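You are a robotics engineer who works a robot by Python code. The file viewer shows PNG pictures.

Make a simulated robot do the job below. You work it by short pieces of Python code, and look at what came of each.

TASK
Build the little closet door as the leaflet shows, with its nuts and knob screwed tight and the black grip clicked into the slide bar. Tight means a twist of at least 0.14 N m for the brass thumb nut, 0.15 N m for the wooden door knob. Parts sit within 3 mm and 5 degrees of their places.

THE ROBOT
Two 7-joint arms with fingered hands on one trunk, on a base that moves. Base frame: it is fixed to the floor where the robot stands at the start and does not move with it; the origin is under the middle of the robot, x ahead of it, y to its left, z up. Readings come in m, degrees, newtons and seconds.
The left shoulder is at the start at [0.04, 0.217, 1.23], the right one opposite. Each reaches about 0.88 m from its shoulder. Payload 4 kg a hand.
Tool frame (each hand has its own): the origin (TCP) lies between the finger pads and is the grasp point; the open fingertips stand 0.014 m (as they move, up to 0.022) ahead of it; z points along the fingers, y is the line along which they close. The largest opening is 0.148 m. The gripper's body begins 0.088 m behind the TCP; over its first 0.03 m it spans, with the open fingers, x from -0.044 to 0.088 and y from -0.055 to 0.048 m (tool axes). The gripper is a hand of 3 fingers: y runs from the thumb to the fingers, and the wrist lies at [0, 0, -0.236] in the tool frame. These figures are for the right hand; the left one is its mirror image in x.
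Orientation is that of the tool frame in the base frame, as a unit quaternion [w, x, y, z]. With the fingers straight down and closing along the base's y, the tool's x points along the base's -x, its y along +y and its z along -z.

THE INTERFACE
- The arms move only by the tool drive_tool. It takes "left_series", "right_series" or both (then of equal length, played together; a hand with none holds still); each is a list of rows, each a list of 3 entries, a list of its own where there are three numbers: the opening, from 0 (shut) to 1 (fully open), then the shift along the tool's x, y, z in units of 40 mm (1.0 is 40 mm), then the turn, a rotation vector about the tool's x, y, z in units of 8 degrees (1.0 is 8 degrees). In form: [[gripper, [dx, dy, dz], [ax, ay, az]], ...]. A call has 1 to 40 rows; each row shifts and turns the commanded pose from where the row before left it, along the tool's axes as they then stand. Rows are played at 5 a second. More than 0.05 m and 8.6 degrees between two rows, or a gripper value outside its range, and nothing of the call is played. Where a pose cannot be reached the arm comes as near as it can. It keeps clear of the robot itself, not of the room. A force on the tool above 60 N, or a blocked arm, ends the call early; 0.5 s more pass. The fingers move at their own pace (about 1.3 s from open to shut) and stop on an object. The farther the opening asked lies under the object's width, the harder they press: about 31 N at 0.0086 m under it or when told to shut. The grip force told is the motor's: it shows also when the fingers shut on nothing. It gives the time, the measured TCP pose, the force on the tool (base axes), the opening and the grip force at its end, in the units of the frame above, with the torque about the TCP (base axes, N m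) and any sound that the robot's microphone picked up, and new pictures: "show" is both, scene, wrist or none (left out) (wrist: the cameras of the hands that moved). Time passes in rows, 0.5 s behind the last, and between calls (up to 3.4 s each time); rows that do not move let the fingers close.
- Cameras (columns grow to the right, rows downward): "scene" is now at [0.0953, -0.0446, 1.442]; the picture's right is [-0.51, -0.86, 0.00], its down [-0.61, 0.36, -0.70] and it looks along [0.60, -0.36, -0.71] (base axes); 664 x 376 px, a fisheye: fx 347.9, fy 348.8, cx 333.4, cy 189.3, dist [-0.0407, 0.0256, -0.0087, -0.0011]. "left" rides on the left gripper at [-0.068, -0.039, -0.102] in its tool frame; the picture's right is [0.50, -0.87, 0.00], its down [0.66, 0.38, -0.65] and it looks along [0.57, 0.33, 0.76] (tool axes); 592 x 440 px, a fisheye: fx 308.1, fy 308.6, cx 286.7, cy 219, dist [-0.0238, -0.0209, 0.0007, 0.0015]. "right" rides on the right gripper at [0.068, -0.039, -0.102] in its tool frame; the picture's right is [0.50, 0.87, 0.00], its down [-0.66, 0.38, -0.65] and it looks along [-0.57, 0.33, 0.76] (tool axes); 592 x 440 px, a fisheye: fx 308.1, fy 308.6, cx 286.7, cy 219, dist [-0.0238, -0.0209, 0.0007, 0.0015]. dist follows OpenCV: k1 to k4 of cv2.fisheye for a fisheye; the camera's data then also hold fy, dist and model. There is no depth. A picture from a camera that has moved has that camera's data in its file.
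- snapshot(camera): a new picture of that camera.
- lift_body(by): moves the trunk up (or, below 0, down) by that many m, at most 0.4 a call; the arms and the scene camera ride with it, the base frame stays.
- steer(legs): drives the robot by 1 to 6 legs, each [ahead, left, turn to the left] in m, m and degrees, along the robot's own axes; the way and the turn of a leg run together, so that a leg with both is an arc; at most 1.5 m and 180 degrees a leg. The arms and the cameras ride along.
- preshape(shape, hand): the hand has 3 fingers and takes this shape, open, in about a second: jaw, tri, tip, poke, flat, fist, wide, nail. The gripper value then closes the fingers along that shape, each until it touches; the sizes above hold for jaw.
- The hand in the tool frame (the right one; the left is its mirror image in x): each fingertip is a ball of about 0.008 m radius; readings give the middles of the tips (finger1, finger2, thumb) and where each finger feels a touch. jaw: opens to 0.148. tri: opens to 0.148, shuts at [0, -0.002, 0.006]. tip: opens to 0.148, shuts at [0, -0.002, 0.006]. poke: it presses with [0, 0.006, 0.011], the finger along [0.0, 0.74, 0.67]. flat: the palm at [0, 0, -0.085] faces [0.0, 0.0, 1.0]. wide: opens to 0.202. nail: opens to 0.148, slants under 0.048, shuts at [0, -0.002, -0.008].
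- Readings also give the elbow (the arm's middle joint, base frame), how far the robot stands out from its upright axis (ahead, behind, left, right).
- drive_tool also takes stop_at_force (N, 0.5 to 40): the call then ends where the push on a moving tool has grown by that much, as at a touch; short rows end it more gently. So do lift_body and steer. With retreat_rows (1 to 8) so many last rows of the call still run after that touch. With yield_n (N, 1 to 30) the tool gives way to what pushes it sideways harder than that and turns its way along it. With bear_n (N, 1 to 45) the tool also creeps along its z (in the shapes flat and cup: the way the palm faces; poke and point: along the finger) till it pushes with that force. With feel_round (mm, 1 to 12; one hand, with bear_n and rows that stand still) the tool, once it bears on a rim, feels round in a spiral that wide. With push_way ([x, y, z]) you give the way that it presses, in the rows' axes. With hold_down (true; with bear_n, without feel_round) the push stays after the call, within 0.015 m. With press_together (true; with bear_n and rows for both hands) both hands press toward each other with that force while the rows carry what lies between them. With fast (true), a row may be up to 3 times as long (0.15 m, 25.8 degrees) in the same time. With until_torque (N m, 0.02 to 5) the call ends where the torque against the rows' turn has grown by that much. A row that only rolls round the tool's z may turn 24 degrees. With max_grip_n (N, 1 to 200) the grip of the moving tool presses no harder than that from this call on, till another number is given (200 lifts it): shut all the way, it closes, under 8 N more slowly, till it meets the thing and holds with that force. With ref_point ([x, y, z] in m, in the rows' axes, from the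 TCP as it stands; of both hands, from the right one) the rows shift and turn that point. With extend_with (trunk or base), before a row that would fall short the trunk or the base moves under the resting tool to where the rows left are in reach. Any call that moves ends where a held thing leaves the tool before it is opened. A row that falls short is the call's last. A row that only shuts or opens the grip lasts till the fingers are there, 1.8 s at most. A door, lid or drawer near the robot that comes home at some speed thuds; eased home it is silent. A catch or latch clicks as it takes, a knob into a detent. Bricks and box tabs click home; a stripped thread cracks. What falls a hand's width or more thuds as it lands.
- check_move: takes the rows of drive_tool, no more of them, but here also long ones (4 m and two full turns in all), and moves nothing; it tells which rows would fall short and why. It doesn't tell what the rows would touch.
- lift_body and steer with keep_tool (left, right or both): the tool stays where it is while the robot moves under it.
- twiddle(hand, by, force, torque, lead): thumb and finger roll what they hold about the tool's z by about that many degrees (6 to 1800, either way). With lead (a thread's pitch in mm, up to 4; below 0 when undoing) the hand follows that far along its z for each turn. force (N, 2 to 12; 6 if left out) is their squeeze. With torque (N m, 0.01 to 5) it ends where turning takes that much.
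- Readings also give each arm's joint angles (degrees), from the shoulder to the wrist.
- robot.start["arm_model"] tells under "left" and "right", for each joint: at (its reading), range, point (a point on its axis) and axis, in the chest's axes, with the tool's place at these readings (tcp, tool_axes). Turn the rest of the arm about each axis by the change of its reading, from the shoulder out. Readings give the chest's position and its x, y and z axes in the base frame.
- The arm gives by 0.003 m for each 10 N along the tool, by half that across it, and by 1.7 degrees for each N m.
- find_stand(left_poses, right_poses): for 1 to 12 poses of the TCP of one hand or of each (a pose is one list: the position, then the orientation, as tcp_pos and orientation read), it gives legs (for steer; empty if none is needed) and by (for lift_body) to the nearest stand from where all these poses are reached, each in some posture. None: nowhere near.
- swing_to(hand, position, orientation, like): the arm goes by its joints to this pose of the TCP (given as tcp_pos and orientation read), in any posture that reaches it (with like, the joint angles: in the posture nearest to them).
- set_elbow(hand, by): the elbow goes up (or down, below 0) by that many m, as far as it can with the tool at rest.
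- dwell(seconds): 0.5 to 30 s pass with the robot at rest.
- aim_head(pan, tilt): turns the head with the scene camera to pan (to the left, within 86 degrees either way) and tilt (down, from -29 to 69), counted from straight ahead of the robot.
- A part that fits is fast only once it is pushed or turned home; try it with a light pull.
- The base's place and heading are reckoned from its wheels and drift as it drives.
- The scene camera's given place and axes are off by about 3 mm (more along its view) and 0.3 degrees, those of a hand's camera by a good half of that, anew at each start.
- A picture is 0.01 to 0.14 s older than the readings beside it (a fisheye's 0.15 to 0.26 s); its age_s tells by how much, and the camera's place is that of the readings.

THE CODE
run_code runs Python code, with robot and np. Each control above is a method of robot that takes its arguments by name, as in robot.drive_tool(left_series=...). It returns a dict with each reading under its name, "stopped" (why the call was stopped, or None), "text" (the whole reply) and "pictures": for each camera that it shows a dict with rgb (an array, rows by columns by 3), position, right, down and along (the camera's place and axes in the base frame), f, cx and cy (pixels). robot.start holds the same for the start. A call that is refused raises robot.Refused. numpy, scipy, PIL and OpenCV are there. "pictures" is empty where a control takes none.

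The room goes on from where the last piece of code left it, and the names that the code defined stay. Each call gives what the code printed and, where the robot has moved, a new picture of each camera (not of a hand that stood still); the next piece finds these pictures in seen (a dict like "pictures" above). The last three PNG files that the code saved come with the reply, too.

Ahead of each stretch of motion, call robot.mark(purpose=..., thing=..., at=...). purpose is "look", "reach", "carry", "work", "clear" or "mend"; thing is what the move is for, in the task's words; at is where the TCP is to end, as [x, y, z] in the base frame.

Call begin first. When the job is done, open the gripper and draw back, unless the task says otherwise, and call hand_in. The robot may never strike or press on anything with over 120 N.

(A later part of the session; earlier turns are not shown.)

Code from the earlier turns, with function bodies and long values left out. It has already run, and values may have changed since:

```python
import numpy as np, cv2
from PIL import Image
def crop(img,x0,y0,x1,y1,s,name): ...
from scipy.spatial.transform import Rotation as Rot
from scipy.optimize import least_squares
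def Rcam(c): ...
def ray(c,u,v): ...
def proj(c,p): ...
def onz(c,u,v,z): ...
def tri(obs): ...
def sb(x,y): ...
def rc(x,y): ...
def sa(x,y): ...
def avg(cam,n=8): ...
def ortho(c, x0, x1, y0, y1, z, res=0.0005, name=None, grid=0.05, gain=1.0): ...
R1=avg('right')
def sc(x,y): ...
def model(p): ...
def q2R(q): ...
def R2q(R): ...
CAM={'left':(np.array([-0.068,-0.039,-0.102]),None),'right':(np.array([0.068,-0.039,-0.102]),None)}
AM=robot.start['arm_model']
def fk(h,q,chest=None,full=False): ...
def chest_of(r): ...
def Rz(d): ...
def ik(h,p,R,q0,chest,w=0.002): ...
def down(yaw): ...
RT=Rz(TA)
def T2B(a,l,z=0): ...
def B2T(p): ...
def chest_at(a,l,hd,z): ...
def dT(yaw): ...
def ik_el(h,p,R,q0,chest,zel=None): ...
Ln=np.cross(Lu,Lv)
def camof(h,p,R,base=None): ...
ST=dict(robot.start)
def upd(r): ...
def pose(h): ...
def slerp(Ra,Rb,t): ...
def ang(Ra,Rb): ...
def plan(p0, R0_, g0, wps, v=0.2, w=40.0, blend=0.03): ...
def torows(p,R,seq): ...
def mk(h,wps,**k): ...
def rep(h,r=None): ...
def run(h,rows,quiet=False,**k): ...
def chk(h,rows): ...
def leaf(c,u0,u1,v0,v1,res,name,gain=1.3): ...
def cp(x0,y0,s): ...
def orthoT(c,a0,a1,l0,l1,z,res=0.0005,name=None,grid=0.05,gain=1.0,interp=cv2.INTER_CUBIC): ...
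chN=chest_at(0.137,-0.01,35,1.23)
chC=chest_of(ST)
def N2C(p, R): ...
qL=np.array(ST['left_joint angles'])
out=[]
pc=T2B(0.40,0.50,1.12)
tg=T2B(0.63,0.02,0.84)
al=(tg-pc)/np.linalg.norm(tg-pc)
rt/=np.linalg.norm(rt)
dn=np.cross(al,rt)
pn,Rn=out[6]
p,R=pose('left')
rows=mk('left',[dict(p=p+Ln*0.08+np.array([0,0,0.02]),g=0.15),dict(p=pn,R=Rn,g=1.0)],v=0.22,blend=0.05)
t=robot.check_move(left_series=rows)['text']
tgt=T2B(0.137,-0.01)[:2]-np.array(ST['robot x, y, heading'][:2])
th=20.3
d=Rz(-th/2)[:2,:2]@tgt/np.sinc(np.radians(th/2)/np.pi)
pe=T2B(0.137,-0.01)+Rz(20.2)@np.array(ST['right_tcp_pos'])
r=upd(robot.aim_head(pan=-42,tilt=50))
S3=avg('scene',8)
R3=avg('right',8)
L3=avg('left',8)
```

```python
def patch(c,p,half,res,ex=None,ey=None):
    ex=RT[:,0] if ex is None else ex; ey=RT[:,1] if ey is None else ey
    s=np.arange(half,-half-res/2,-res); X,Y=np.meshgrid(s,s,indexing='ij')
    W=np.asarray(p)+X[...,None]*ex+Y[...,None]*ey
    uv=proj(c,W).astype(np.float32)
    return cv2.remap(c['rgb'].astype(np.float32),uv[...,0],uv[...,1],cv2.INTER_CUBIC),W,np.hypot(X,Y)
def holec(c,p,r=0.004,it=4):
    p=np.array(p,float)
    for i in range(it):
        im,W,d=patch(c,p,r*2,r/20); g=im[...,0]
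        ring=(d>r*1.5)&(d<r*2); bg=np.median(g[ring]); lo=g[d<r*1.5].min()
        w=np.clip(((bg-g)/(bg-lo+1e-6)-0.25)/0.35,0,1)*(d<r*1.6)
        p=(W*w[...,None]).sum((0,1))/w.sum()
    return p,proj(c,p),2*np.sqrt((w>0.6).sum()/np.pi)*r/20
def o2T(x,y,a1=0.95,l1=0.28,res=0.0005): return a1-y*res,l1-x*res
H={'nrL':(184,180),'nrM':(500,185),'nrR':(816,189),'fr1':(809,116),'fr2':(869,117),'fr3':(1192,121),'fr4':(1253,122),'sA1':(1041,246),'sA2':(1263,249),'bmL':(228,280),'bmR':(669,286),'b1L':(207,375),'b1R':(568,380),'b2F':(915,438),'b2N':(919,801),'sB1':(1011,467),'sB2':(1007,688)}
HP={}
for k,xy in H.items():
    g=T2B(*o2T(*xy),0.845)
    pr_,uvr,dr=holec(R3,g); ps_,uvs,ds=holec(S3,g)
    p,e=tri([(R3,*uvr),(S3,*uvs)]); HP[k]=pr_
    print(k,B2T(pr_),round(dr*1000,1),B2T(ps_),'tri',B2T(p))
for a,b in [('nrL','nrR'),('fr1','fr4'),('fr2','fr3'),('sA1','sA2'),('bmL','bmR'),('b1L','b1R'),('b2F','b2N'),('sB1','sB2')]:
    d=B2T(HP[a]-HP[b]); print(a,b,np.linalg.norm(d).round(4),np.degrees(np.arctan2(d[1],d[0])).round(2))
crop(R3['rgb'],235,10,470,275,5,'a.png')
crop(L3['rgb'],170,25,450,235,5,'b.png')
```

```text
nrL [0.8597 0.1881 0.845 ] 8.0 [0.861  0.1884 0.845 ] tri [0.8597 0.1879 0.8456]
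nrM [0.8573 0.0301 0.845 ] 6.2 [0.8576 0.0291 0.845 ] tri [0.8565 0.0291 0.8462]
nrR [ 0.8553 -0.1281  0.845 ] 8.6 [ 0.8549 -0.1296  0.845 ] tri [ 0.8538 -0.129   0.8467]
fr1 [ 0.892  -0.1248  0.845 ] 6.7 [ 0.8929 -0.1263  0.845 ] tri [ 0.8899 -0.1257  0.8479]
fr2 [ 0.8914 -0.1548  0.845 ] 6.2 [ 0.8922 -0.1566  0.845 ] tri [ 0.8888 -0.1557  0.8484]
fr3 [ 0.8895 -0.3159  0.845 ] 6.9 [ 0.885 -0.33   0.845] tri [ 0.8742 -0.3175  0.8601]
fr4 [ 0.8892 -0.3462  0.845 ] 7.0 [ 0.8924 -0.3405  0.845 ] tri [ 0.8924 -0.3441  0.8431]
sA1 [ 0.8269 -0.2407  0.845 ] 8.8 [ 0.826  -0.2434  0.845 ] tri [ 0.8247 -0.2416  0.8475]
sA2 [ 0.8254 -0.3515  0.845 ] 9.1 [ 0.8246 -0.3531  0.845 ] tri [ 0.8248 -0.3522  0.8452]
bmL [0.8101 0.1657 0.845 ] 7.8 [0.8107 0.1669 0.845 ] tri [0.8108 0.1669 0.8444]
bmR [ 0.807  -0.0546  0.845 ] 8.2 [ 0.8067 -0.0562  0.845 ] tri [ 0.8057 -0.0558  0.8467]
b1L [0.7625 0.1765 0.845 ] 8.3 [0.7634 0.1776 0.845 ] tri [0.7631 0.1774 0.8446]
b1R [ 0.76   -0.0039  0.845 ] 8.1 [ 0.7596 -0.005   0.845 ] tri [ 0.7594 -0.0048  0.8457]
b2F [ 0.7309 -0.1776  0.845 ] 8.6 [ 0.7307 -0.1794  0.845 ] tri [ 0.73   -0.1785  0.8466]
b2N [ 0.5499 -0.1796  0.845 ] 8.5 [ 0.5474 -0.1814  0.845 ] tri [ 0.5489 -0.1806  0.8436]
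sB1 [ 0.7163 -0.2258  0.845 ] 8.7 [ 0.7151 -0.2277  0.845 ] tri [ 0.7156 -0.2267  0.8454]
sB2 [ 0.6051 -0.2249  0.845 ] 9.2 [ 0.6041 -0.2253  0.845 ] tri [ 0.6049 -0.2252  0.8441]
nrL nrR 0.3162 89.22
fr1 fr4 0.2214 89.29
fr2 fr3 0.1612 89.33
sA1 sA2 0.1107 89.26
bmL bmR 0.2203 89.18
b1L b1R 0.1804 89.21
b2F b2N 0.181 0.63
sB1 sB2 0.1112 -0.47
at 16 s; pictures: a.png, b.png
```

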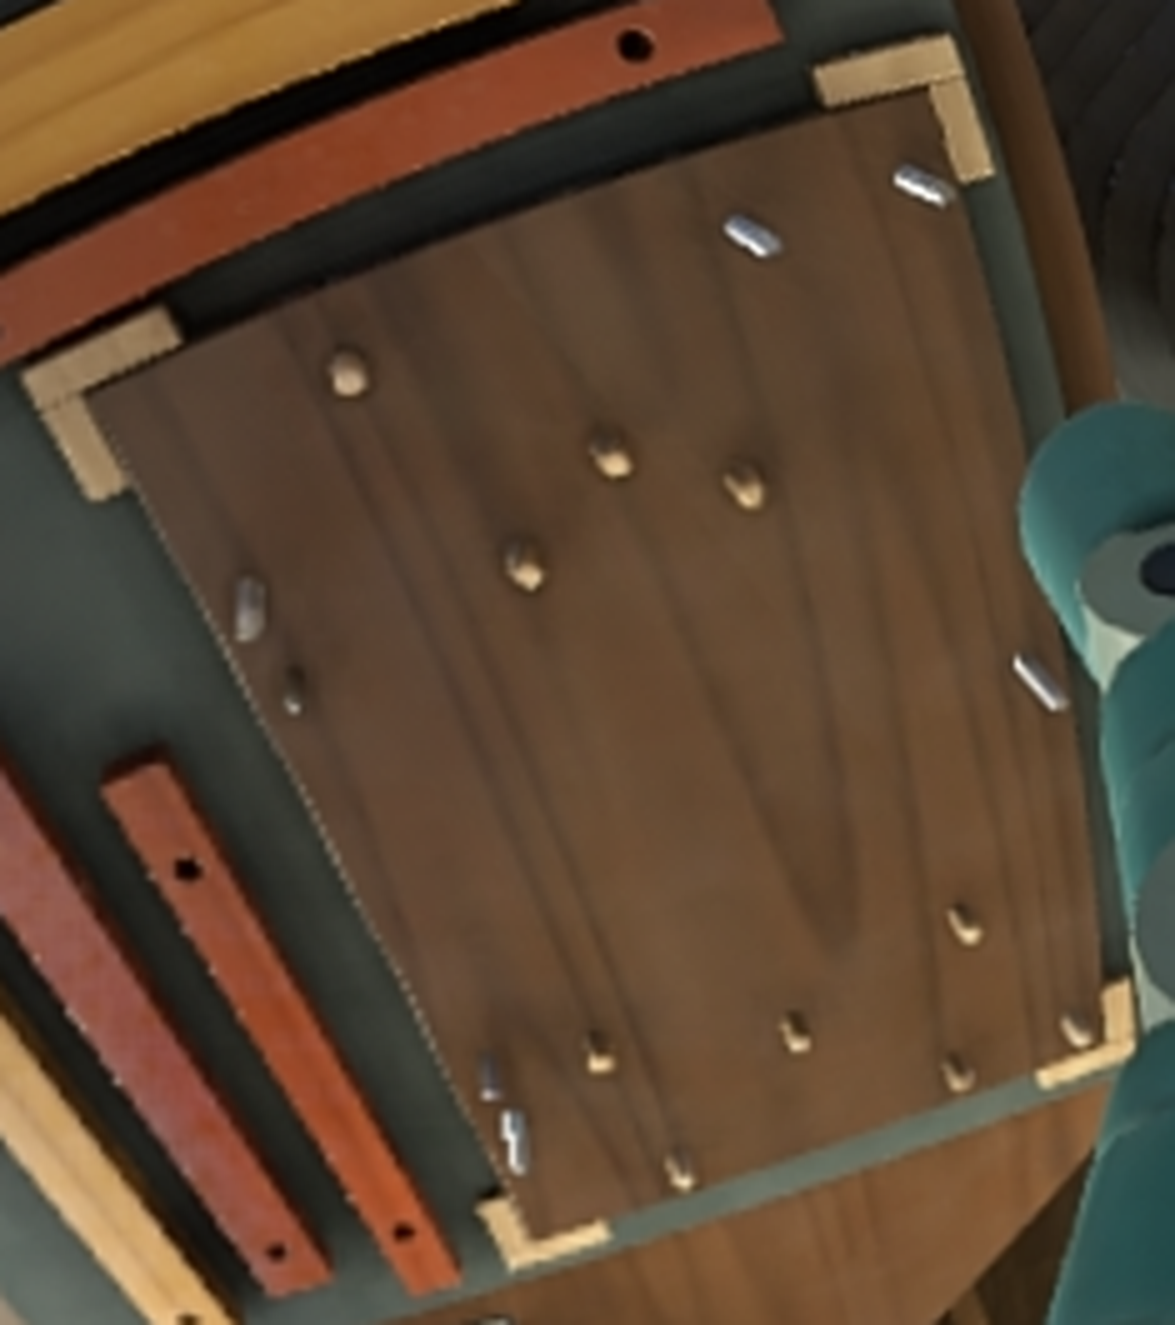

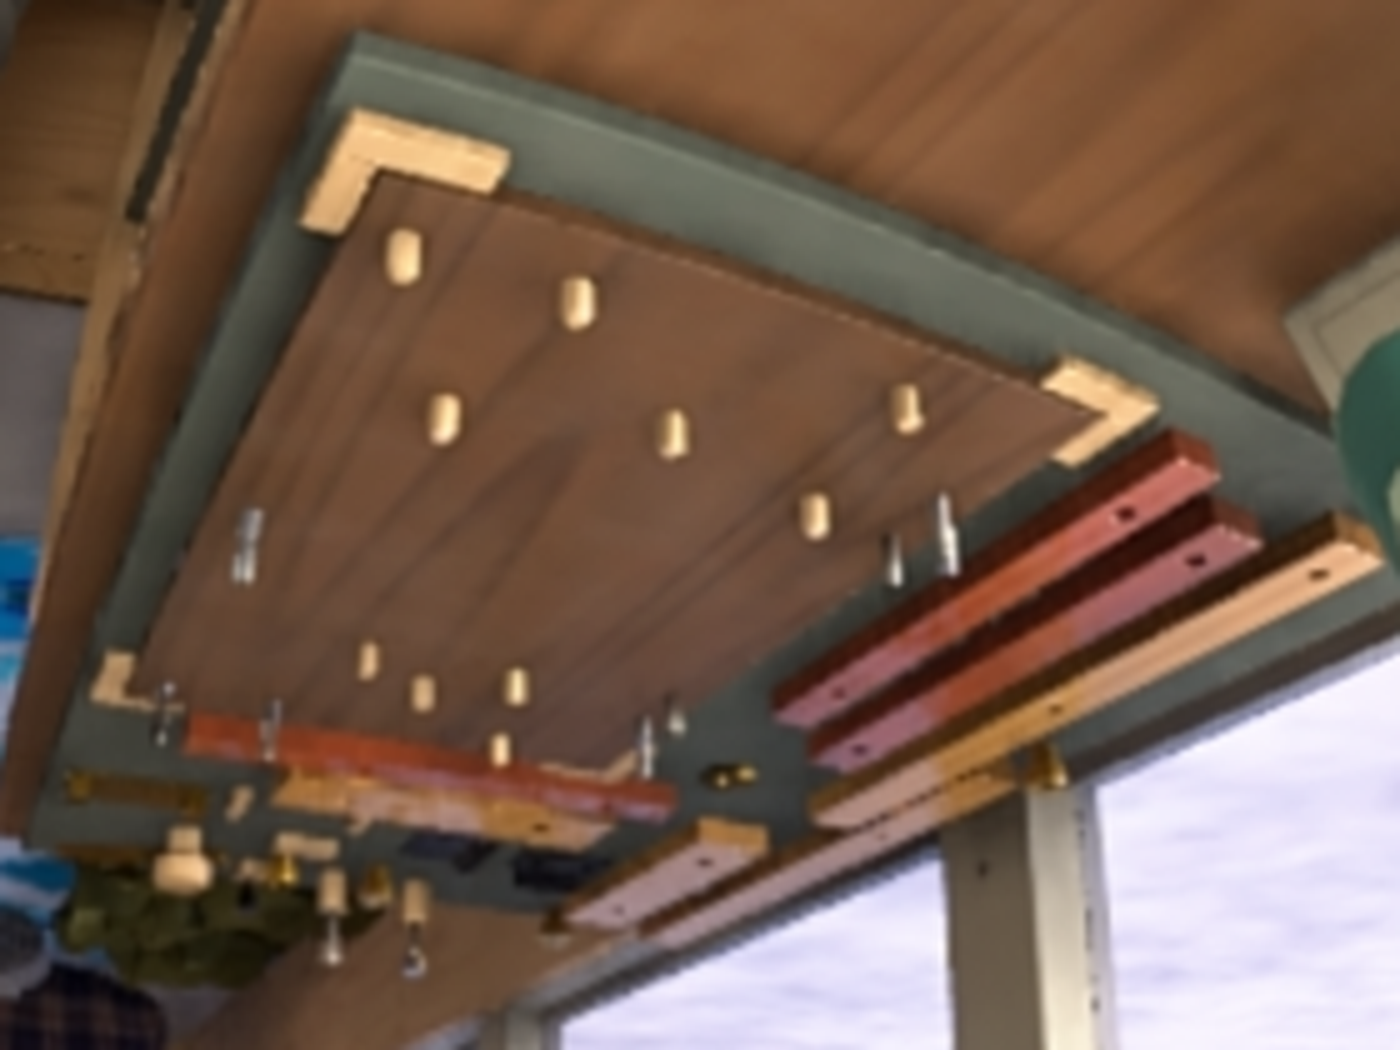

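```python
FE={'dRF':(157.5,55,'d'),'d1R':(88.3,32.8,'d'),'dmR':(110,0,'d'),'d2R':(88.3,-32.8,'d'),'d1L':(-88.3,67.2,'d'),'dmL':(-110,0,'d'),'d2L':(-88.3,-67.2,'d'),'dLF':(-157.5,55,'d'),'dLN':(-157.5,-55,'d'),'dNL':(-157.5,-105,'d'),
'sRN':(157.5,-55,'s'),'sNR':(157.5,-105,'s'),'sK':(0,-105,'k'),'sFR':(110,105,'s'),'sFL':(-110,105,'s'),'pFR':(80,105,'p'),'pFL':(-80,105,'p')}
A=cp(235,10,5);B=cp(170,25,5)
oR={'dRF':(347,378),'d1R':(527,573),'dmR':(616,463),'d2R':(747,492),'d1L':(599,1060),'dmL':(798,1039),'d2L':(967,930),'dLF':(682,1178),'dLN':(961,1079),'dNL':(1079,1033),'sRN':(769,244),'sNR':(940,195),'sK':(1056,700),'sFR':(248,630),'sFL':(517,1163),'pFR':(293,703),'pFL':(490,1093)}
oLt={'dNL':(403,273),'dLN':(578,318),'dLF':(907,423),'d2L':(444,435),'dmL':(674,450),'d1L':(816,530),'d2R':(369,674),'dmR':(423,705),'d1R':(517,701),'dRF':(501,762),'sK':(243,578),'sFL':(952,570),'pFL':(897,582),'sFR':(648,777),'pFR':(678,730),'sRN':(267,758),'sNR':(160,742)}
oLb={'dNL':(404,239),'dLN':(578,287),'dLF':(905,392),'d2L':(445,402),'dmL':(675,417),'d1L':(815,500),'d2R':(370,647),'dmR':(424,679),'d1R':(517,673),'sK':(250,513),'sFL':(943,498),'pFL':(892,540),'sFR':(646,720)}
def dpt(D,u,v,z):  # door mm -> base
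    R=Rz(D[2]); q=R@np.array([v/1000,-u/1000,0]); return np.array([D[0]+q[0],D[1]+q[1],z])
def adj(c,x):
    c=dict(c); Rc=Rot.from_rotvec(x[3:6]).as_matrix()@Rcam(c); c['position']=np.asarray(c['position'])+x[:3]; c['right'],c['down'],c['along']=Rc.T; return c
def f(x):
    D=x[:3]; zs=dict(d=x[3],s=x[4],k=x[5],p=x[6]); cl=adj(L3,x[8:14]); r=[]
    for k,uv in oR.items(): r+=list(proj(R3,dpt(D,*FE[k][:2],zs[FE[k][2]]))-A(*uv))
    for k,uv in oLt.items(): r+=list(proj(cl,dpt(D,*FE[k][:2],zs[FE[k][2]]))-B(*uv))
    for k,uv in oLb.items(): r+=list(proj(cl,dpt(D,*FE[k][:2],x[7]))-B(*uv))
    return np.r_[r,x[8:11]/0.02,x[11:14]/0.04]
c0=T2B(0.6,0.03)
s=least_squares(f,np.r_[c0[:2],-15.5,0.849,0.865,0.863,0.855,0.835,np.zeros(6)],x_scale=np.r_[.001,.001,.1,np.ones(11)*.001])
print(s.x,np.round(s.fun,1)); DOOR=s.x[:3].copy(); print(B2T([*DOOR[:2],0]))
```

```text
[  0.5878  -0.1215 -15.586    0.8513   0.8667   0.8657   0.8576   0.8394   0.0056  -0.0039  -0.0035  -0.0023  -0.003   -0.0034] [ 0.3  0.2 -0.3 -0.3 -0.8 -0.4  0.3 -0.1  0.2 -0.1  0.2  0.2  0.2  0.1  0.1 -0.2 -0.3  0.5  0.1  0.9 -0.8  0.5  0.1  0.  -0.5  0.   0.1 -0.7  0.8
  0.8  0.4 -0.4  0.  -0.4 -0.2 -0.  -0.1  0.1  0.6 -0.  -0.3 -0.2 -0.  -0.1  0.5  0.  -0.3 -0.2  0.4  0.  -0.1 -0.4  0.1 -0.1  0.4  0.3 -0.4 -0.
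 -0.2 -0.1 -0.5 -0.2 -0.1  0.8  0.5  0.  -0.3  0.1  0.2  0.1 -0.1 -0.3  0.2 -0.2 -0.2  0.1 -0.4  0.2  0.2  0.1 -0.2 -0.   0.4  0.1 -0.1  0.1  0.3
  0.  -0.2  0.5 -0.1 -0.6 -0.3 -0.1  0.3 -0.2 -0.2 -0.1 -0.1 -0.1]
[0.5993 0.0327 0.    ]
at 16 s; pictures: none, as the robot has not moved
```

```python
def Dp(u,v,z): return dpt(DOOR,u,v,z/1000)
def B2D(p):
    q=Rz(DOOR[2]).T@(np.array(p,float)-[DOOR[0],DOOR[1],0]); return np.array([-q[1],q[0],q[2]])*1000
def DR(yaw): return down(DOOR[2]+yaw)
def RD(): return Rz(DOOR[2])@np.array([[0,1,0],[-1,0,0],[0,0,1.]])   # columns u,v,z in base
def ypr(R):
    E=R@DR(0).T; y=np.degrees(np.arctan2(E[1,0],E[0,0])); return round(y,2),(RD().T@R[:,2])[:2]*57.3
def tipsD(h='right'):
    p,R=pose(h); return np.array([B2D(p+R@np.array(t)) for t in ST[h+'_fingertips']])
def rep(h,r=None):
    p,R=pose(h); y,t=ypr(R)
    print('%s t=%.1f D=%s yaw=%.2f lean=%s gap=%.1f gf=%.1f Fuvz=%s Muvz=%s q=%s elz=%.2f'%(h,ST['time'],B2D(p).round(1),y,t.round(2),ST[h+'_finger_gap']*1000,ST[h+'_grasp_force'],(RD().T@np.array(ST[h+'_ft_force'])).round(1),(RD().T@np.array(ST[h+'_torque'])).round(2),np.round(ST[h+'_joint angles']).astype(int).tolist(),ST[h+'_elbow'][2]))
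    print('   tips',(np.array(ST[h+'_fingertips'])*1000).round(1).tolist())
    if r is not None:
        if r.get('stopped'): print('  STOPPED:',r['stopped'])
        for ln in r['text'].split('\n'):
            if not ln.startswith(('time','left_','right_','trunk travel','robot x','stands out','chest','head pan','left joints allow','right joints allow')) or (ln.startswith(h) and ('touch' in ln or 'mean' in ln)): print('  |',ln)
def go(wps,purpose=None,thing=None,h='right',check=True,pk={},**k):
    rows=mk(h,wps,**pk)
    if check:
        t=robot.check_move(**{h+'_series':rows[:40]})['text']
        if not t.startswith('every'): print(len(rows),t); raise RuntimeError('short')
    if purpose:
        pe=[w['p'] for w in wps if 'p' in w]; pe=pe[-1] if pe else pose(h)[0]
        robot.mark(purpose=purpose,thing=thing,at=[float(x) for x in pe])
    return run(h,rows,**k)
def orthoD(c,u0,u1,v0,v1,z,res=0.25,name=None,grid=10,gain=1.3,marks=(),rect=()):
    us=np.arange(u0,u1,res); vs=np.arange(v1,v0,-res); Vv,Uu=np.meshgrid(vs,us,indexing='ij')
    W=np.stack([Uu,Vv,np.full_like(Uu,z,dtype=float)],-1)/1000@RD().T+[DOOR[0],DOOR[1],0]
    uv=proj(c,W).astype(np.float32)
    im=cv2.remap(c['rgb'],uv[...,0],uv[...,1],cv2.INTER_CUBIC)
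    im=np.ascontiguousarray(np.clip(255*(im/255.)**(1/gain),0,255).astype(np.uint8))
    if grid:
        for v in np.arange(np.ceil(v0/grid)*grid,v1,grid):
            r=int(round((v1-v)/res)); cv2.line(im,(0,r),(8,r),(255,255,0),1); cv2.putText(im,'%d'%v,(10,r+4),0,0.38,(255,255,0),1)
        for u in np.arange(np.ceil(u0/grid)*grid,u1,grid):
            r=int(round((u-u0)/res)); cv2.line(im,(r,0),(r,8),(255,255,0),1); cv2.putText(im,'%d'%u,(r-12,20),0,0.38,(255,255,0),1)
    for m in marks:
        q=m[:2]
        if len(m)>2 and m[2] is not None and m[2]!=z: q=B2D(onz(c,*proj(c,Dp(*m[:3])),z/1000))[:2]
        x,y=(q[0]-u0)/res,(v1-q[1])/res
        cv2.circle(im,(int(x*16),int(y*16)),int((m[3] if len(m)>3 else 0.4)/res*16),(0,255,0),1,cv2.LINE_AA,4)
    if name: Image.fromarray(im).save(name)
    return im
HD={k:B2D(onz(R3,*proj(R3,p),0.847)) for k,p in HP.items()}
for k,v in HD.items(): print(k,v.round(1))
c=(HD['nrL']+HD['nrR'])/2
go([dict(p=Dp(c[0],c[1]-7.7-10,960),R=DR(90),g=0.39),dict(p=Dp(c[0],c[1]-7.7,890))],'reach','front rail',pk=dict(v=0.25))
R4=avg('right',5)
```

```text
nrL [-156.8  257.   847. ]
nrM [  0.5 256.8 847. ]
nrR [157.9 257.  847. ]
fr1 [154.1 293.4 847. ]
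fr2 [183.9 293.3 847. ]
fr3 [344.2 293.6 847. ]
fr4 [374.3 293.7 847. ]
sA1 [270.3 230.2 847. ]
sA2 [380.5 230.3 847. ]
bmL [-133.8  208.   847. ]
bmR [ 85.4 207.9 847. ]
b1L [-143.9  160.6  847. ]
b1R [ 35.7 160.5 847. ]
b2F [208.8 133.9 847. ]
b2N [213.3 -46.1 847. ]
sB1 [256.9 120.1 847. ]
sB2 [257.5   9.4 847. ]
10 right hand would fall short: row 8, 9, 10 (row 8: joint 1, 2 at its end (1 is at the shoulder); short by 0.016 m and 2.0 degrees; another posture of the arm reaches the last pose; with extend_with the robot looks for a place from which the rows are in reach)
right fingertips at the last pose, as now bent (base frame): [[0.768, -0.247, 0.886], [0.806, -0.11, 0.886], [0.906, -0.211, 0.887]]
Traceback (most recent call last):
  File "code22", line 49, in <module>
    go([dict(p=Dp(c[0],c[1]-7.7-10,960),R=DR(90),g=0.39),dict(p=Dp(c[0],c[1]-7.7,890))],'reach','front rail',pk=dict(v=0.25))
    ~~^^^^^^^^^^^^^^^^^^^^^^^^^^^^^^^^^^^^^^^^^^^^^^^^^^^^^^^^^^^^^^^^^^^^^^^^^^^^^^^^^^^^^^^^^^^^^^^^^^^^^^^^^^^^^^^^^^^^^^^
  File "code22", line 23, in go
    if not t.startswith('every'): print(len(rows),t); raise RuntimeError('short')
                                                      ^^^^^^^^^^^^^^^^^^^^^^^^^^^
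RuntimeError: short
at 16 s; pictures: scene
```

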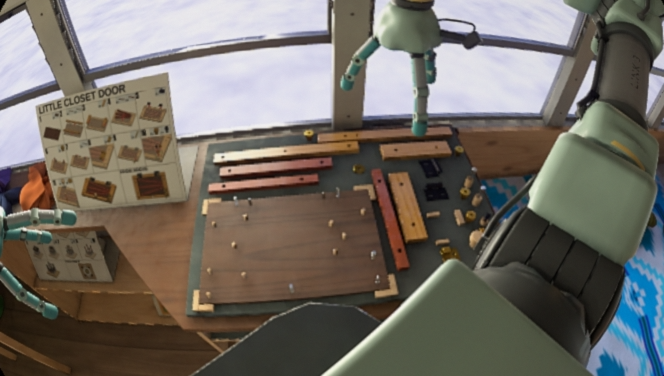

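```python
ch=chest_of(ST); qn=np.array(ST['right_joint angles'])
pt=Dp(c[0],c[1]-7.7,905)
for q0 in ([100,25,-125,45,-85,85,10],[85,30,-100,45,-100,100,10]):
    qt,e,er=ik_el('right',pt,DR(90),q0,ch); print(qt.round(),e,er)
    for t in np.linspace(0,1,9):
        p,R,pts=fk('right',qn+(qt-qn)*t,ch,True); tips=np.array([B2D(p+R@np.array(x)) for x in ST['right_fingertips']])
        print('  ',B2D(p).round(),'tips maxv',tips[:,1].max().round(),'minz',tips[:,2].min().round(),'wrist',B2D(pts[5]).round(),'elbow',B2D(pts[3]).round())
print(B2D(T2B(0.955,-0.14,1)))
```

```text
[ 101.   30. -145.   55.  -67.   69.   24.] 6.062833934692567e-06 0.00136119631630739
   [ 196.   58. 1135.] tips maxv 105.0 minz 1128.0 wrist [ 196.   58. 1371.] elbow [ 442.  -74. 1378.]
   [ 225.   74. 1081.] tips maxv 115.0 minz 1055.0 wrist [ 273.  104. 1310.] elbow [ 480.  -84. 1314.]
   [ 219.   80. 1011.] tips maxv 122.0 minz 968.0 wrist [ 309.  136. 1221.] elbow [ 487.  -78. 1244.]
   [179.  78. 941.] tips maxv 116.0 minz 886.0 wrist [ 294.  159. 1129.] elbow [ 464.  -57. 1183.]
   [119.  71. 882.] tips maxv 109.0 minz 822.0 wrist [ 239.  174. 1056.] elbow [ 416.  -24. 1142.]
   [ 61.  70. 841.] tips maxv 117.0 minz 782.0 wrist [ 166.  186. 1017.] elbow [ 352.   11. 1131.]
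   [ 20.  90. 820.] tips maxv 150.0 minz 769.0 wrist [  96.  200. 1015.] elbow [ 281.   40. 1150.]
   [  2. 150. 833.] tips maxv 224.0 minz 800.0 wrist [  40.  222. 1054.] elbow [ 212.   56. 1198.]
   [  1. 249. 905.] tips maxv 331.0 minz 898.0 wrist [   1.  249. 1141.] elbow [ 153.   52. 1268.]
[ 101.   30. -145.   55.  -67.   69.   24.] 6.000526973221298e-06 0.0012753679091435232
   [ 196.   58. 1135.] tips maxv 105.0 minz 1128.0 wrist [ 196.   58. 1371.] elbow [ 442.  -74. 1378.]
   [ 225.   74. 1081.] tips maxv 115.0 minz 1055.0 wrist [ 273.  104. 1310.] elbow [ 480.  -84. 1314.]
   [ 219.   80. 1011.] tips maxv 122.0 minz 968.0 wrist [ 309.  136. 1221.] elbow [ 487.  -78. 1244.]
   [179.  78. 941.] tips maxv 116.0 minz 886.0 wrist [ 294.  159. 1129.] elbow [ 464.  -57. 1183.]
   [119.  71. 882.] tips maxv 109.0 minz 822.0 wrist [ 239.  174. 1056.] elbow [ 416.  -24. 1142.]
   [ 61.  70. 841.] tips maxv 117.0 minz 782.0 wrist [ 166.  186. 1017.] elbow [ 352.   11. 1131.]
   [ 20.  90. 820.] tips maxv 150.0 minz 769.0 wrist [  96.  200. 1015.] elbow [ 281.   40. 1150.]
   [  2. 150. 833.] tips maxv 224.0 minz 800.0 wrist [  40.  222. 1054.] elbow [ 212.   56. 1198.]
   [  1. 249. 905.] tips maxv 331.0 minz 898.0 wrist [   1.  249. 1141.] elbow [ 153.   52. 1268.]
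[ 167.8351  358.0025 1000.    ]
at 16 s; pictures: none, as the robot has not moved
```

```python
def ik_q(h,p,R,q0,chest,j,val):
    rg=np.array(AM[h]['range'],float); q0=np.clip(np.array(q0,float),rg[:,0]+2.1,rg[:,1]-2.1)
    def f(q):
        pp,RR=fk(h,q,chest)
        return np.r_[(pp-p)*10,Rot.from_matrix(RR@R.T).as_rotvec()*2,np.radians(q[j]-val)*0.3]
    r=least_squares(f,q0,bounds=(rg[:,0]+2,rg[:,1]-2),max_nfev=60)
    return r.x,np.linalg.norm(r.fun[:6])
cands=[]
for u,v,z in [(250,150,1020),(250,150,1080),(180,150,1020),(180,150,1080),(120,180,1050),(60,180,1050),(200,100,1050)]:
  for q1 in (40,60,80,100):
    qt,e=ik_q('right',Dp(u,v,z),DR(75),[q1,65,-q1-10,90,-110,100,30],ch,0,q1)
    if e>0.003: continue
    Ps=[];mz=[];mv=[]
    for t in np.linspace(0,1,13):
        p,R,pts=fk('right',qn+(qt-qn)*t,ch,True); tips=np.array([B2D(p+R@np.array(x)) for x in ST['right_fingertips']]); Ps.append(B2D(p)); mz.append(tips[:,2].min()); mv.append(tips[:,1].max())
    Ps=np.array(Ps); print((u,v,z),qt.round(),'minTCPz',Ps[:,2].min().round(),'mintip',min(mz).round(),'maxv',max(mv).round(),'len',np.linalg.norm(np.diff(Ps,axis=0),axis=1).sum().round(),'elz',pts[3][2].round(2))
```

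```text
(250, 150, 1020) [  40.   76.  -24.  101. -152.  139.   13.] minTCPz 1020.0 mintip 1013.0 maxv 229.0 len 205.0 elz 1.17
(250, 150, 1020) [  60.   81.  -51.  101. -136.  125.   24.] minTCPz 1020.0 mintip 1013.0 maxv 229.0 len 206.0 elz 1.21
(250, 150, 1020) [  80.   83.  -74.  101. -130.  118.   28.] minTCPz 1020.0 mintip 1012.0 maxv 229.0 len 214.0 elz 1.23
(250, 150, 1020) [ 100.   83.  -97.  101. -126.  114.   30.] minTCPz 1016.0 mintip 1005.0 maxv 229.0 len 225.0 elz 1.24
(250, 150, 1080) [  60.   77.  -37.   99. -157.  152.    4.] minTCPz 1078.0 mintip 1070.0 maxv 229.0 len 198.0 elz 1.2
(250, 150, 1080) [  80.   80.  -62.   99. -141.  138.   16.] minTCPz 1072.0 mintip 1063.0 maxv 229.0 len 197.0 elz 1.23
(250, 150, 1080) [ 100.   81.  -86.   99. -134.  131.   21.] minTCPz 1064.0 mintip 1051.0 maxv 229.0 len 207.0 elz 1.25
(180, 150, 1020) [  60.   70.  -46.  101. -149.  137.   25.] minTCPz 1019.0 mintip 1010.0 maxv 229.0 len 240.0 elz 1.18
(180, 150, 1020) [  80.   74.  -73.  101. -133.  121.   35.] minTCPz 1015.0 mintip 1002.0 maxv 229.0 len 239.0 elz 1.22
(180, 150, 1020) [ 100.   74.  -98.  101. -123.  111.   41.] minTCPz 1007.0 mintip 990.0 maxv 229.0 len 248.0 elz 1.25
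(180, 150, 1080) [  80.   71.  -61.   99. -146.  142.   22.] minTCPz 1060.0 mintip 1047.0 maxv 229.0 len 229.0 elz 1.22
(180, 150, 1080) [ 100.   73.  -87.   99. -130.  127.   31.] minTCPz 1051.0 mintip 1032.0 maxv 229.0 len 233.0 elz 1.26
(120, 180, 1050) [  80.   62.  -65.   91. -145.  135.   27.] minTCPz 1024.0 mintip 1007.0 maxv 259.0 len 298.0 elz 1.21
(120, 180, 1050) [ 100.   63.  -94.   91. -124.  116.   39.] minTCPz 1013.0 mintip 988.0 maxv 259.0 len 300.0 elz 1.26
(60, 180, 1050) [  80.   53.  -63.   87. -150.  139.   28.] minTCPz 1012.0 mintip 991.0 maxv 259.0 len 353.0 elz 1.2
(60, 180, 1050) [ 100.   55.  -96.   87. -122.  114.   44.] minTCPz 1001.0 mintip 970.0 maxv 259.0 len 348.0 elz 1.27
(200, 100, 1050) [  60.   77.  -44.  113. -142.  138.   30.] minTCPz 1049.0 mintip 1041.0 maxv 179.0 len 180.0 elz 1.2
(200, 100, 1050) [  80.   80.  -68.  113. -132.  128.   37.] minTCPz 1046.0 mintip 1035.0 maxv 179.0 len 186.0 elz 1.23
(200, 100, 1050) [ 100.   81.  -91.  113. -126.  121.   41.] minTCPz 1041.0 mintip 1027.0 maxv 179.0 len 197.0 elz 1.25
at 16 s; pictures: none, as the robot has not moved
```

```python
pt=Dp(110,185,1040); qt,e=ik_q('right',pt,DR(78),[100,63,-100,91,-124,116,39],ch,0,105); print(qt.round())
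robot.mark(purpose='reach',thing='front rail',at=[float(x) for x in Dp(c[0],c[1]-7.7,890)])
r=upd(robot.swing_to(hand='right',position=[float(x) for x in pt],orientation=R2q(DR(78)),like=[float(x) for x in qt])); rep('right',r)
go([dict(p=Dp(c[0],c[1]-15,940),R=DR(90),g=0.39),dict(p=Dp(c[0],c[1]-7.7,890))],'reach','front rail',pk=dict(v=0.2))
R4=avg('right',5)
```

```text
[ 105.   61. -104.   89. -118.  108.   39.]
right t=21.5 D=[ 110.   185.9 1037.8] yaw=77.95 lean=[-0.24 -0.09] gap=148.2 gf=0.1 Fuvz=[ 0.1 -0.8 -1.2] Muvz=[-0.    0.01  0.02] q=[104, 62, -102, 91, -119, 109, 40] elz=1.27
   tips [[71.2, 39.8, 7.0], [-71.5, 40.7, 6.0], [0.2, -81.4, 6.6]]
right t=23.4 D=[  1.  248.9 890.9] yaw=90.22 lean=[ 0.37 -0.28] gap=59.2 gf=10.0 Fuvz=[0.3 0.6 0.7] Muvz=[-0.03  0.04 -0.02] q=[84, 39, -100, 57, -114, 91, 26] elz=1.20
   tips [[28.1, 16.5, 4.1], [-27.3, 17.0, 3.9], [0.2, -39.9, 5.2]]
at 23 s; pictures: scene, right
```

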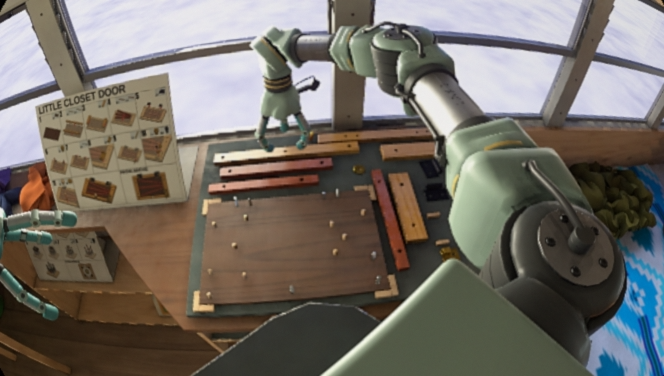

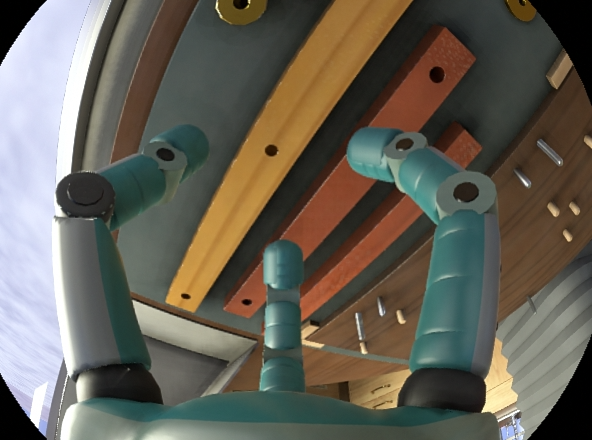

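```python
def hole(c,u,v,z,r=4):
    p,uv,d=holec(c,Dp(u,v,z),r/1000); return B2D(p),uv,d*1000
OBS=[]  # (image id, point name, uv)
IMG={}
def keep(name,c,h='right'):
    IMG[name]=(c,pose(h)); return c
keep('R4',R4)
for k in ['nrL','nrM','bmL','bmR']:
    p,uv,d=hole(R4,*HD[k]); pt,e=tri([(R4,*uv),(R3,*proj(R3,HP[k]))]); print(k,HD[k].round(1),p.round(1),round(d,1),'tri',B2D(pt).round(1),e)
print(tipsD())
orthoD(R4,-190,130,90,350,847,0.25,'a.png',20,marks=[(*t[:2],None,8) for t in tipsD()])
p,R=pose('right'); print(R.T@(R4['position']-p)*1000,CAM['right'][0]*1000, ang(R@CAM['right'][1],Rcam(R4)))
```

```text
nrL [-156.8  257.   847. ] [-160.2  256.3  847. ] 8.5 tri [-156.   256.6  848.8] [np.float64(0.95), np.float64(0.42)]
nrM [  0.5 256.8 847. ] [ -2.5 256.1 847. ] 7.0 tri [ -0.8 256.6 847.4] [np.float64(2.57), np.float64(0.81)]
bmL [-133.8  208.   847. ] [-137.7  207.4  847. ] 8.7 tri [-134.3  208.2  848. ] [np.float64(1.32), np.float64(0.6)]
bmR [ 85.4 207.9 847. ] [ 82.5 206.9 847. ] 9.0 tri [ 83.8 207.5 846.6] [np.float64(2.67), np.float64(0.97)]
[[ 29.1938 232.5013 887.059 ]
 [-26.204  231.7888 886.9088]
 [  1.0859 288.7874 885.5079]]
[  68.4007  -38.6534 -102.5555] [  68.2     -39.4933 -103.3792] 0.16516934818164133
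at 23 s; pictures: a.png
```

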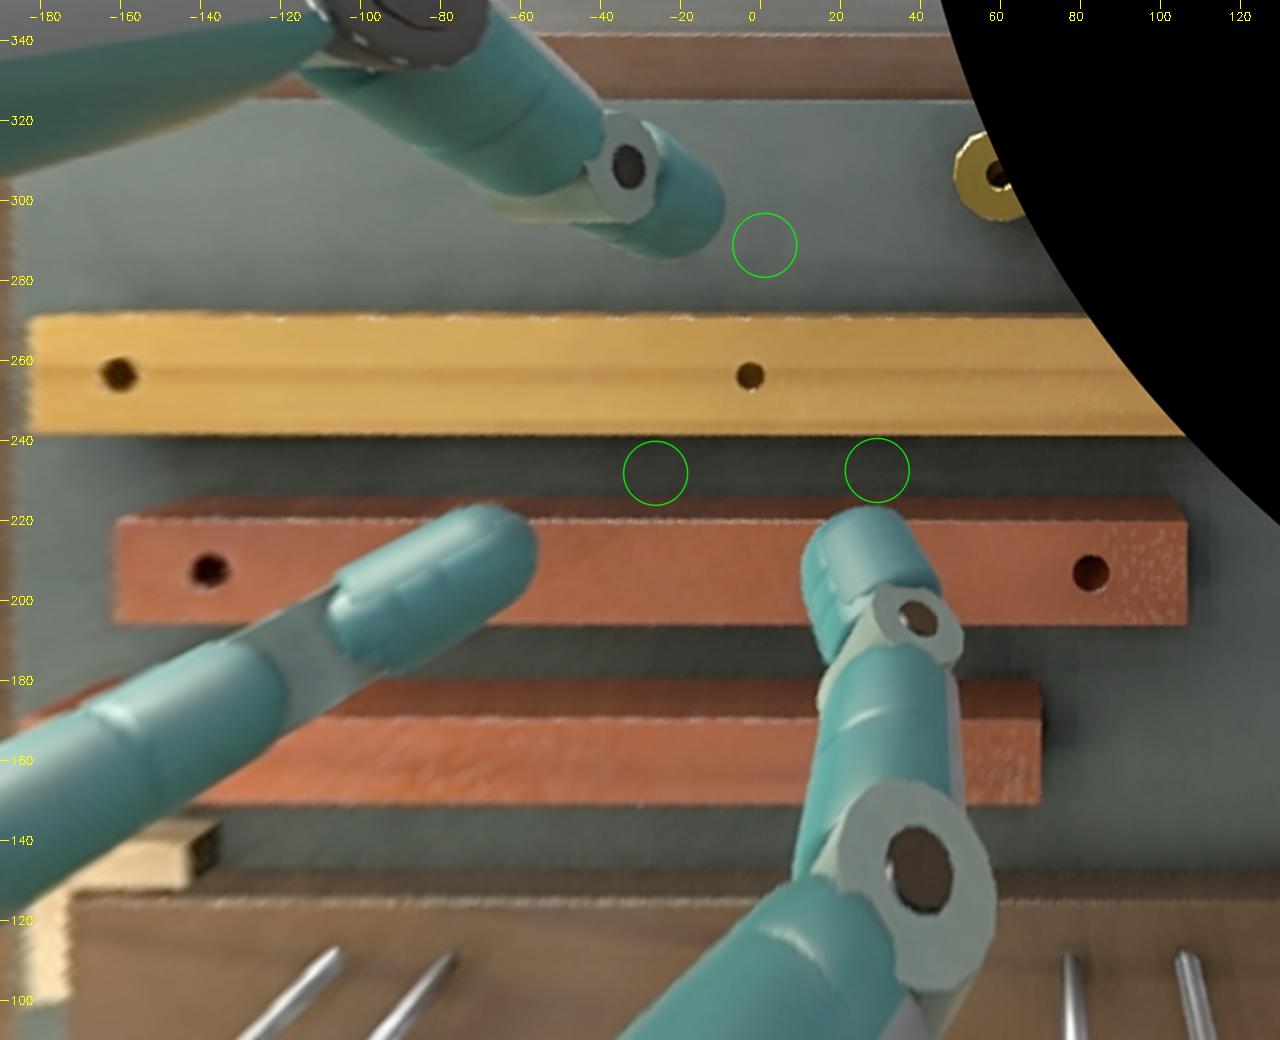

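```python
CT=camof('right',np.zeros(3),np.eye(3)); CT['position']=np.array([0.068,-0.039,-0.102])
def fpl(uv,az,off):
    e=np.array([np.cos(np.radians(az)),np.sin(np.radians(az)),0]); n=np.array([-e[1],e[0],0]); n*=np.sign(n@CT['position'])
    d=ray(CT,*uv); t=(off-n@CT['position'])/(n@d); p=CT['position']+t*d; return np.array([p@e,p[2]]).round(4)*1000
for nm,uv,az in [('f1 dist',(404,145),30),('f1 mid',(466,193),30),('th dist',(165,154),-90),('th mid',(83,188),-90)]: print(nm,fpl(uv,az,0.009))
im=cv2.resize(R4['rgb'][100:330,50:510],None,fx=3,fy=3,interpolation=cv2.INTER_CUBIC)
for t in ST['right_fingertips']:
    uv=proj(CT,np.array(t)); rr=308*0.008/np.linalg.norm(np.array(t)-CT['position'])
    cv2.circle(im,(int((uv[0]-50+.5)*3),int((uv[1]-100+.5)*3)),int(rr*3),(255,0,0),1)
Image.fromarray(im).save('a.png')
```

```text
f1 dist [ 51.7 -11.6]
f1 mid [ 59.6 -44.4]
th dist [ 51.1 -17.4]
th mid [ 66.4 -46.4]
at 23 s; pictures: a.png
```

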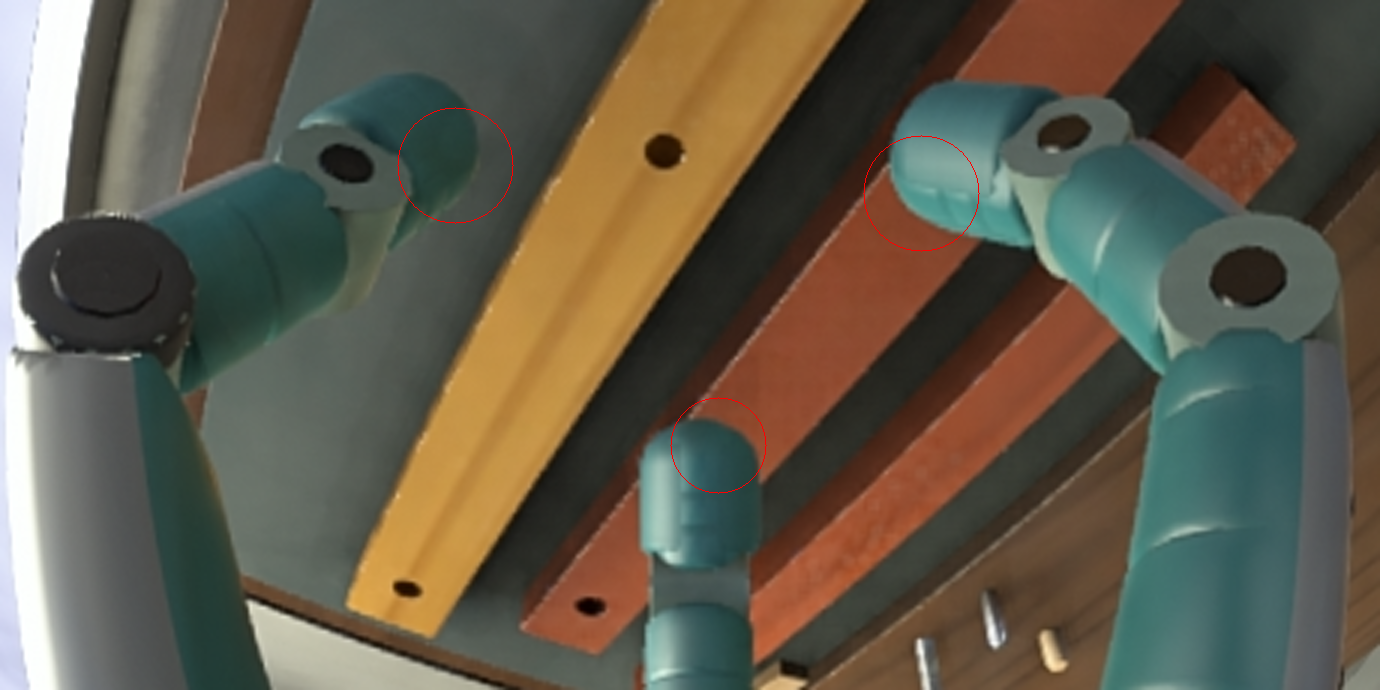

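```python
r=upd(robot.dwell(seconds=0.5)); rep('right',r); print(r['text'])
def tipview(c,tips,name,C=None):
    C=CT if C is None else C
    im=cv2.resize(c['rgb'][70:330,50:510],None,fx=3,fy=3,interpolation=cv2.INTER_CUBIC)
    for t in tips:
        uv=proj(C,np.array(t)); rr=308*0.008/np.linalg.norm(np.array(t)-C['position'])
        cv2.circle(im,(int((uv[0]-50+.5)*3),int((uv[1]-70+.5)*3)),int(rr*3),(255,0,0),1)
    Image.fromarray(im).save(name)
R4b=avg('right',3)
tipview(R4b,ST['right_fingertips'],'a.png'); tipview(R1,robot.start['right_fingertips'],'b.png')
print(R4b['position']-R4['position'])
```

```text
right t=23.9 D=[  1.1 248.8 890.8] yaw=90.22 lean=[ 0.37 -0.28] gap=55.7 gf=0.1 Fuvz=[ 0.3  0.3 -0.5] Muvz=[ 0.03  0.02 -0.03] q=[84, 39, -100, 57, -114, 91, 26] elz=1.20
   tips [[30.5, 17.9, 6.1], [-30.5, 17.6, 6.3], [0.2, -36.0, 5.8]]
  | right_mean force: [-0.48, 0.11, 0.0]
time: 23.9
left_tcp_pos: [0.5379, 0.2559, 1.0763]
left_orientation: [0.25, 0.864, -0.401, 0.175]
left_ft_force: [0.8, 0.9, -0.2]
left_mean force: [-0.24, 0.18, 0.46]
left_torque: [0.02, 0.01, -0.03]
left_finger_gap: 0.1479
left_grasp_force: 0.1
left_shape: jaw
left_fingertips: [[-0.0715, 0.0406, 0.0059], [0.0702, 0.0414, 0.0056], [0.0, -0.0825, 0.0063]]
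left_joint angles: [102.9, 48.6, -101.9, 98.6, -74.2, 77.0, 40.4]
left_elbow: [0.2506, 0.5021, 1.2817]
right_tcp_pos: [0.8272, -0.1894, 0.8908]
right_orientation: [-0.004, -0.606, 0.795, 0.0]
right_ft_force: [0.2, -0.4, -0.5]
right_mean force: [-0.48, 0.11, 0.0]
right_torque: [0.01, -0.03, -0.03]
right_finger_gap: 0.0557
right_grasp_force: 0.1
right_shape: jaw
right_fingertips: [[0.0305, 0.0179, 0.0061], [-0.0305, 0.0176, 0.0063], [0.0002, -0.036, 0.0058]]
right_joint angles: [84.0, 39.0, -99.5, 56.7, -113.8, 91.2, 25.6]
right_elbow: [0.5893, -0.3286, 1.1958]
trunk travel left (down, up): [-0.4, 0.106]
robot x, y, heading: [0.1249, -0.0428, 19.2]
stands out: [0.678, 0.276, 0.544, 0.491]
chest position: [0.1332, -0.0419, 1.2295]
chest axes: [[0.9426, 0.3338, -0.005], [-0.3338, 0.9427, 0.0002], [0.0048, 0.0015, 1.0]]
head pan, tilt: [-41.9, 50.0]
[-0.     -0.0001 -0.    ]
at 24 s; pictures: scene, right, a.png, b.png
```

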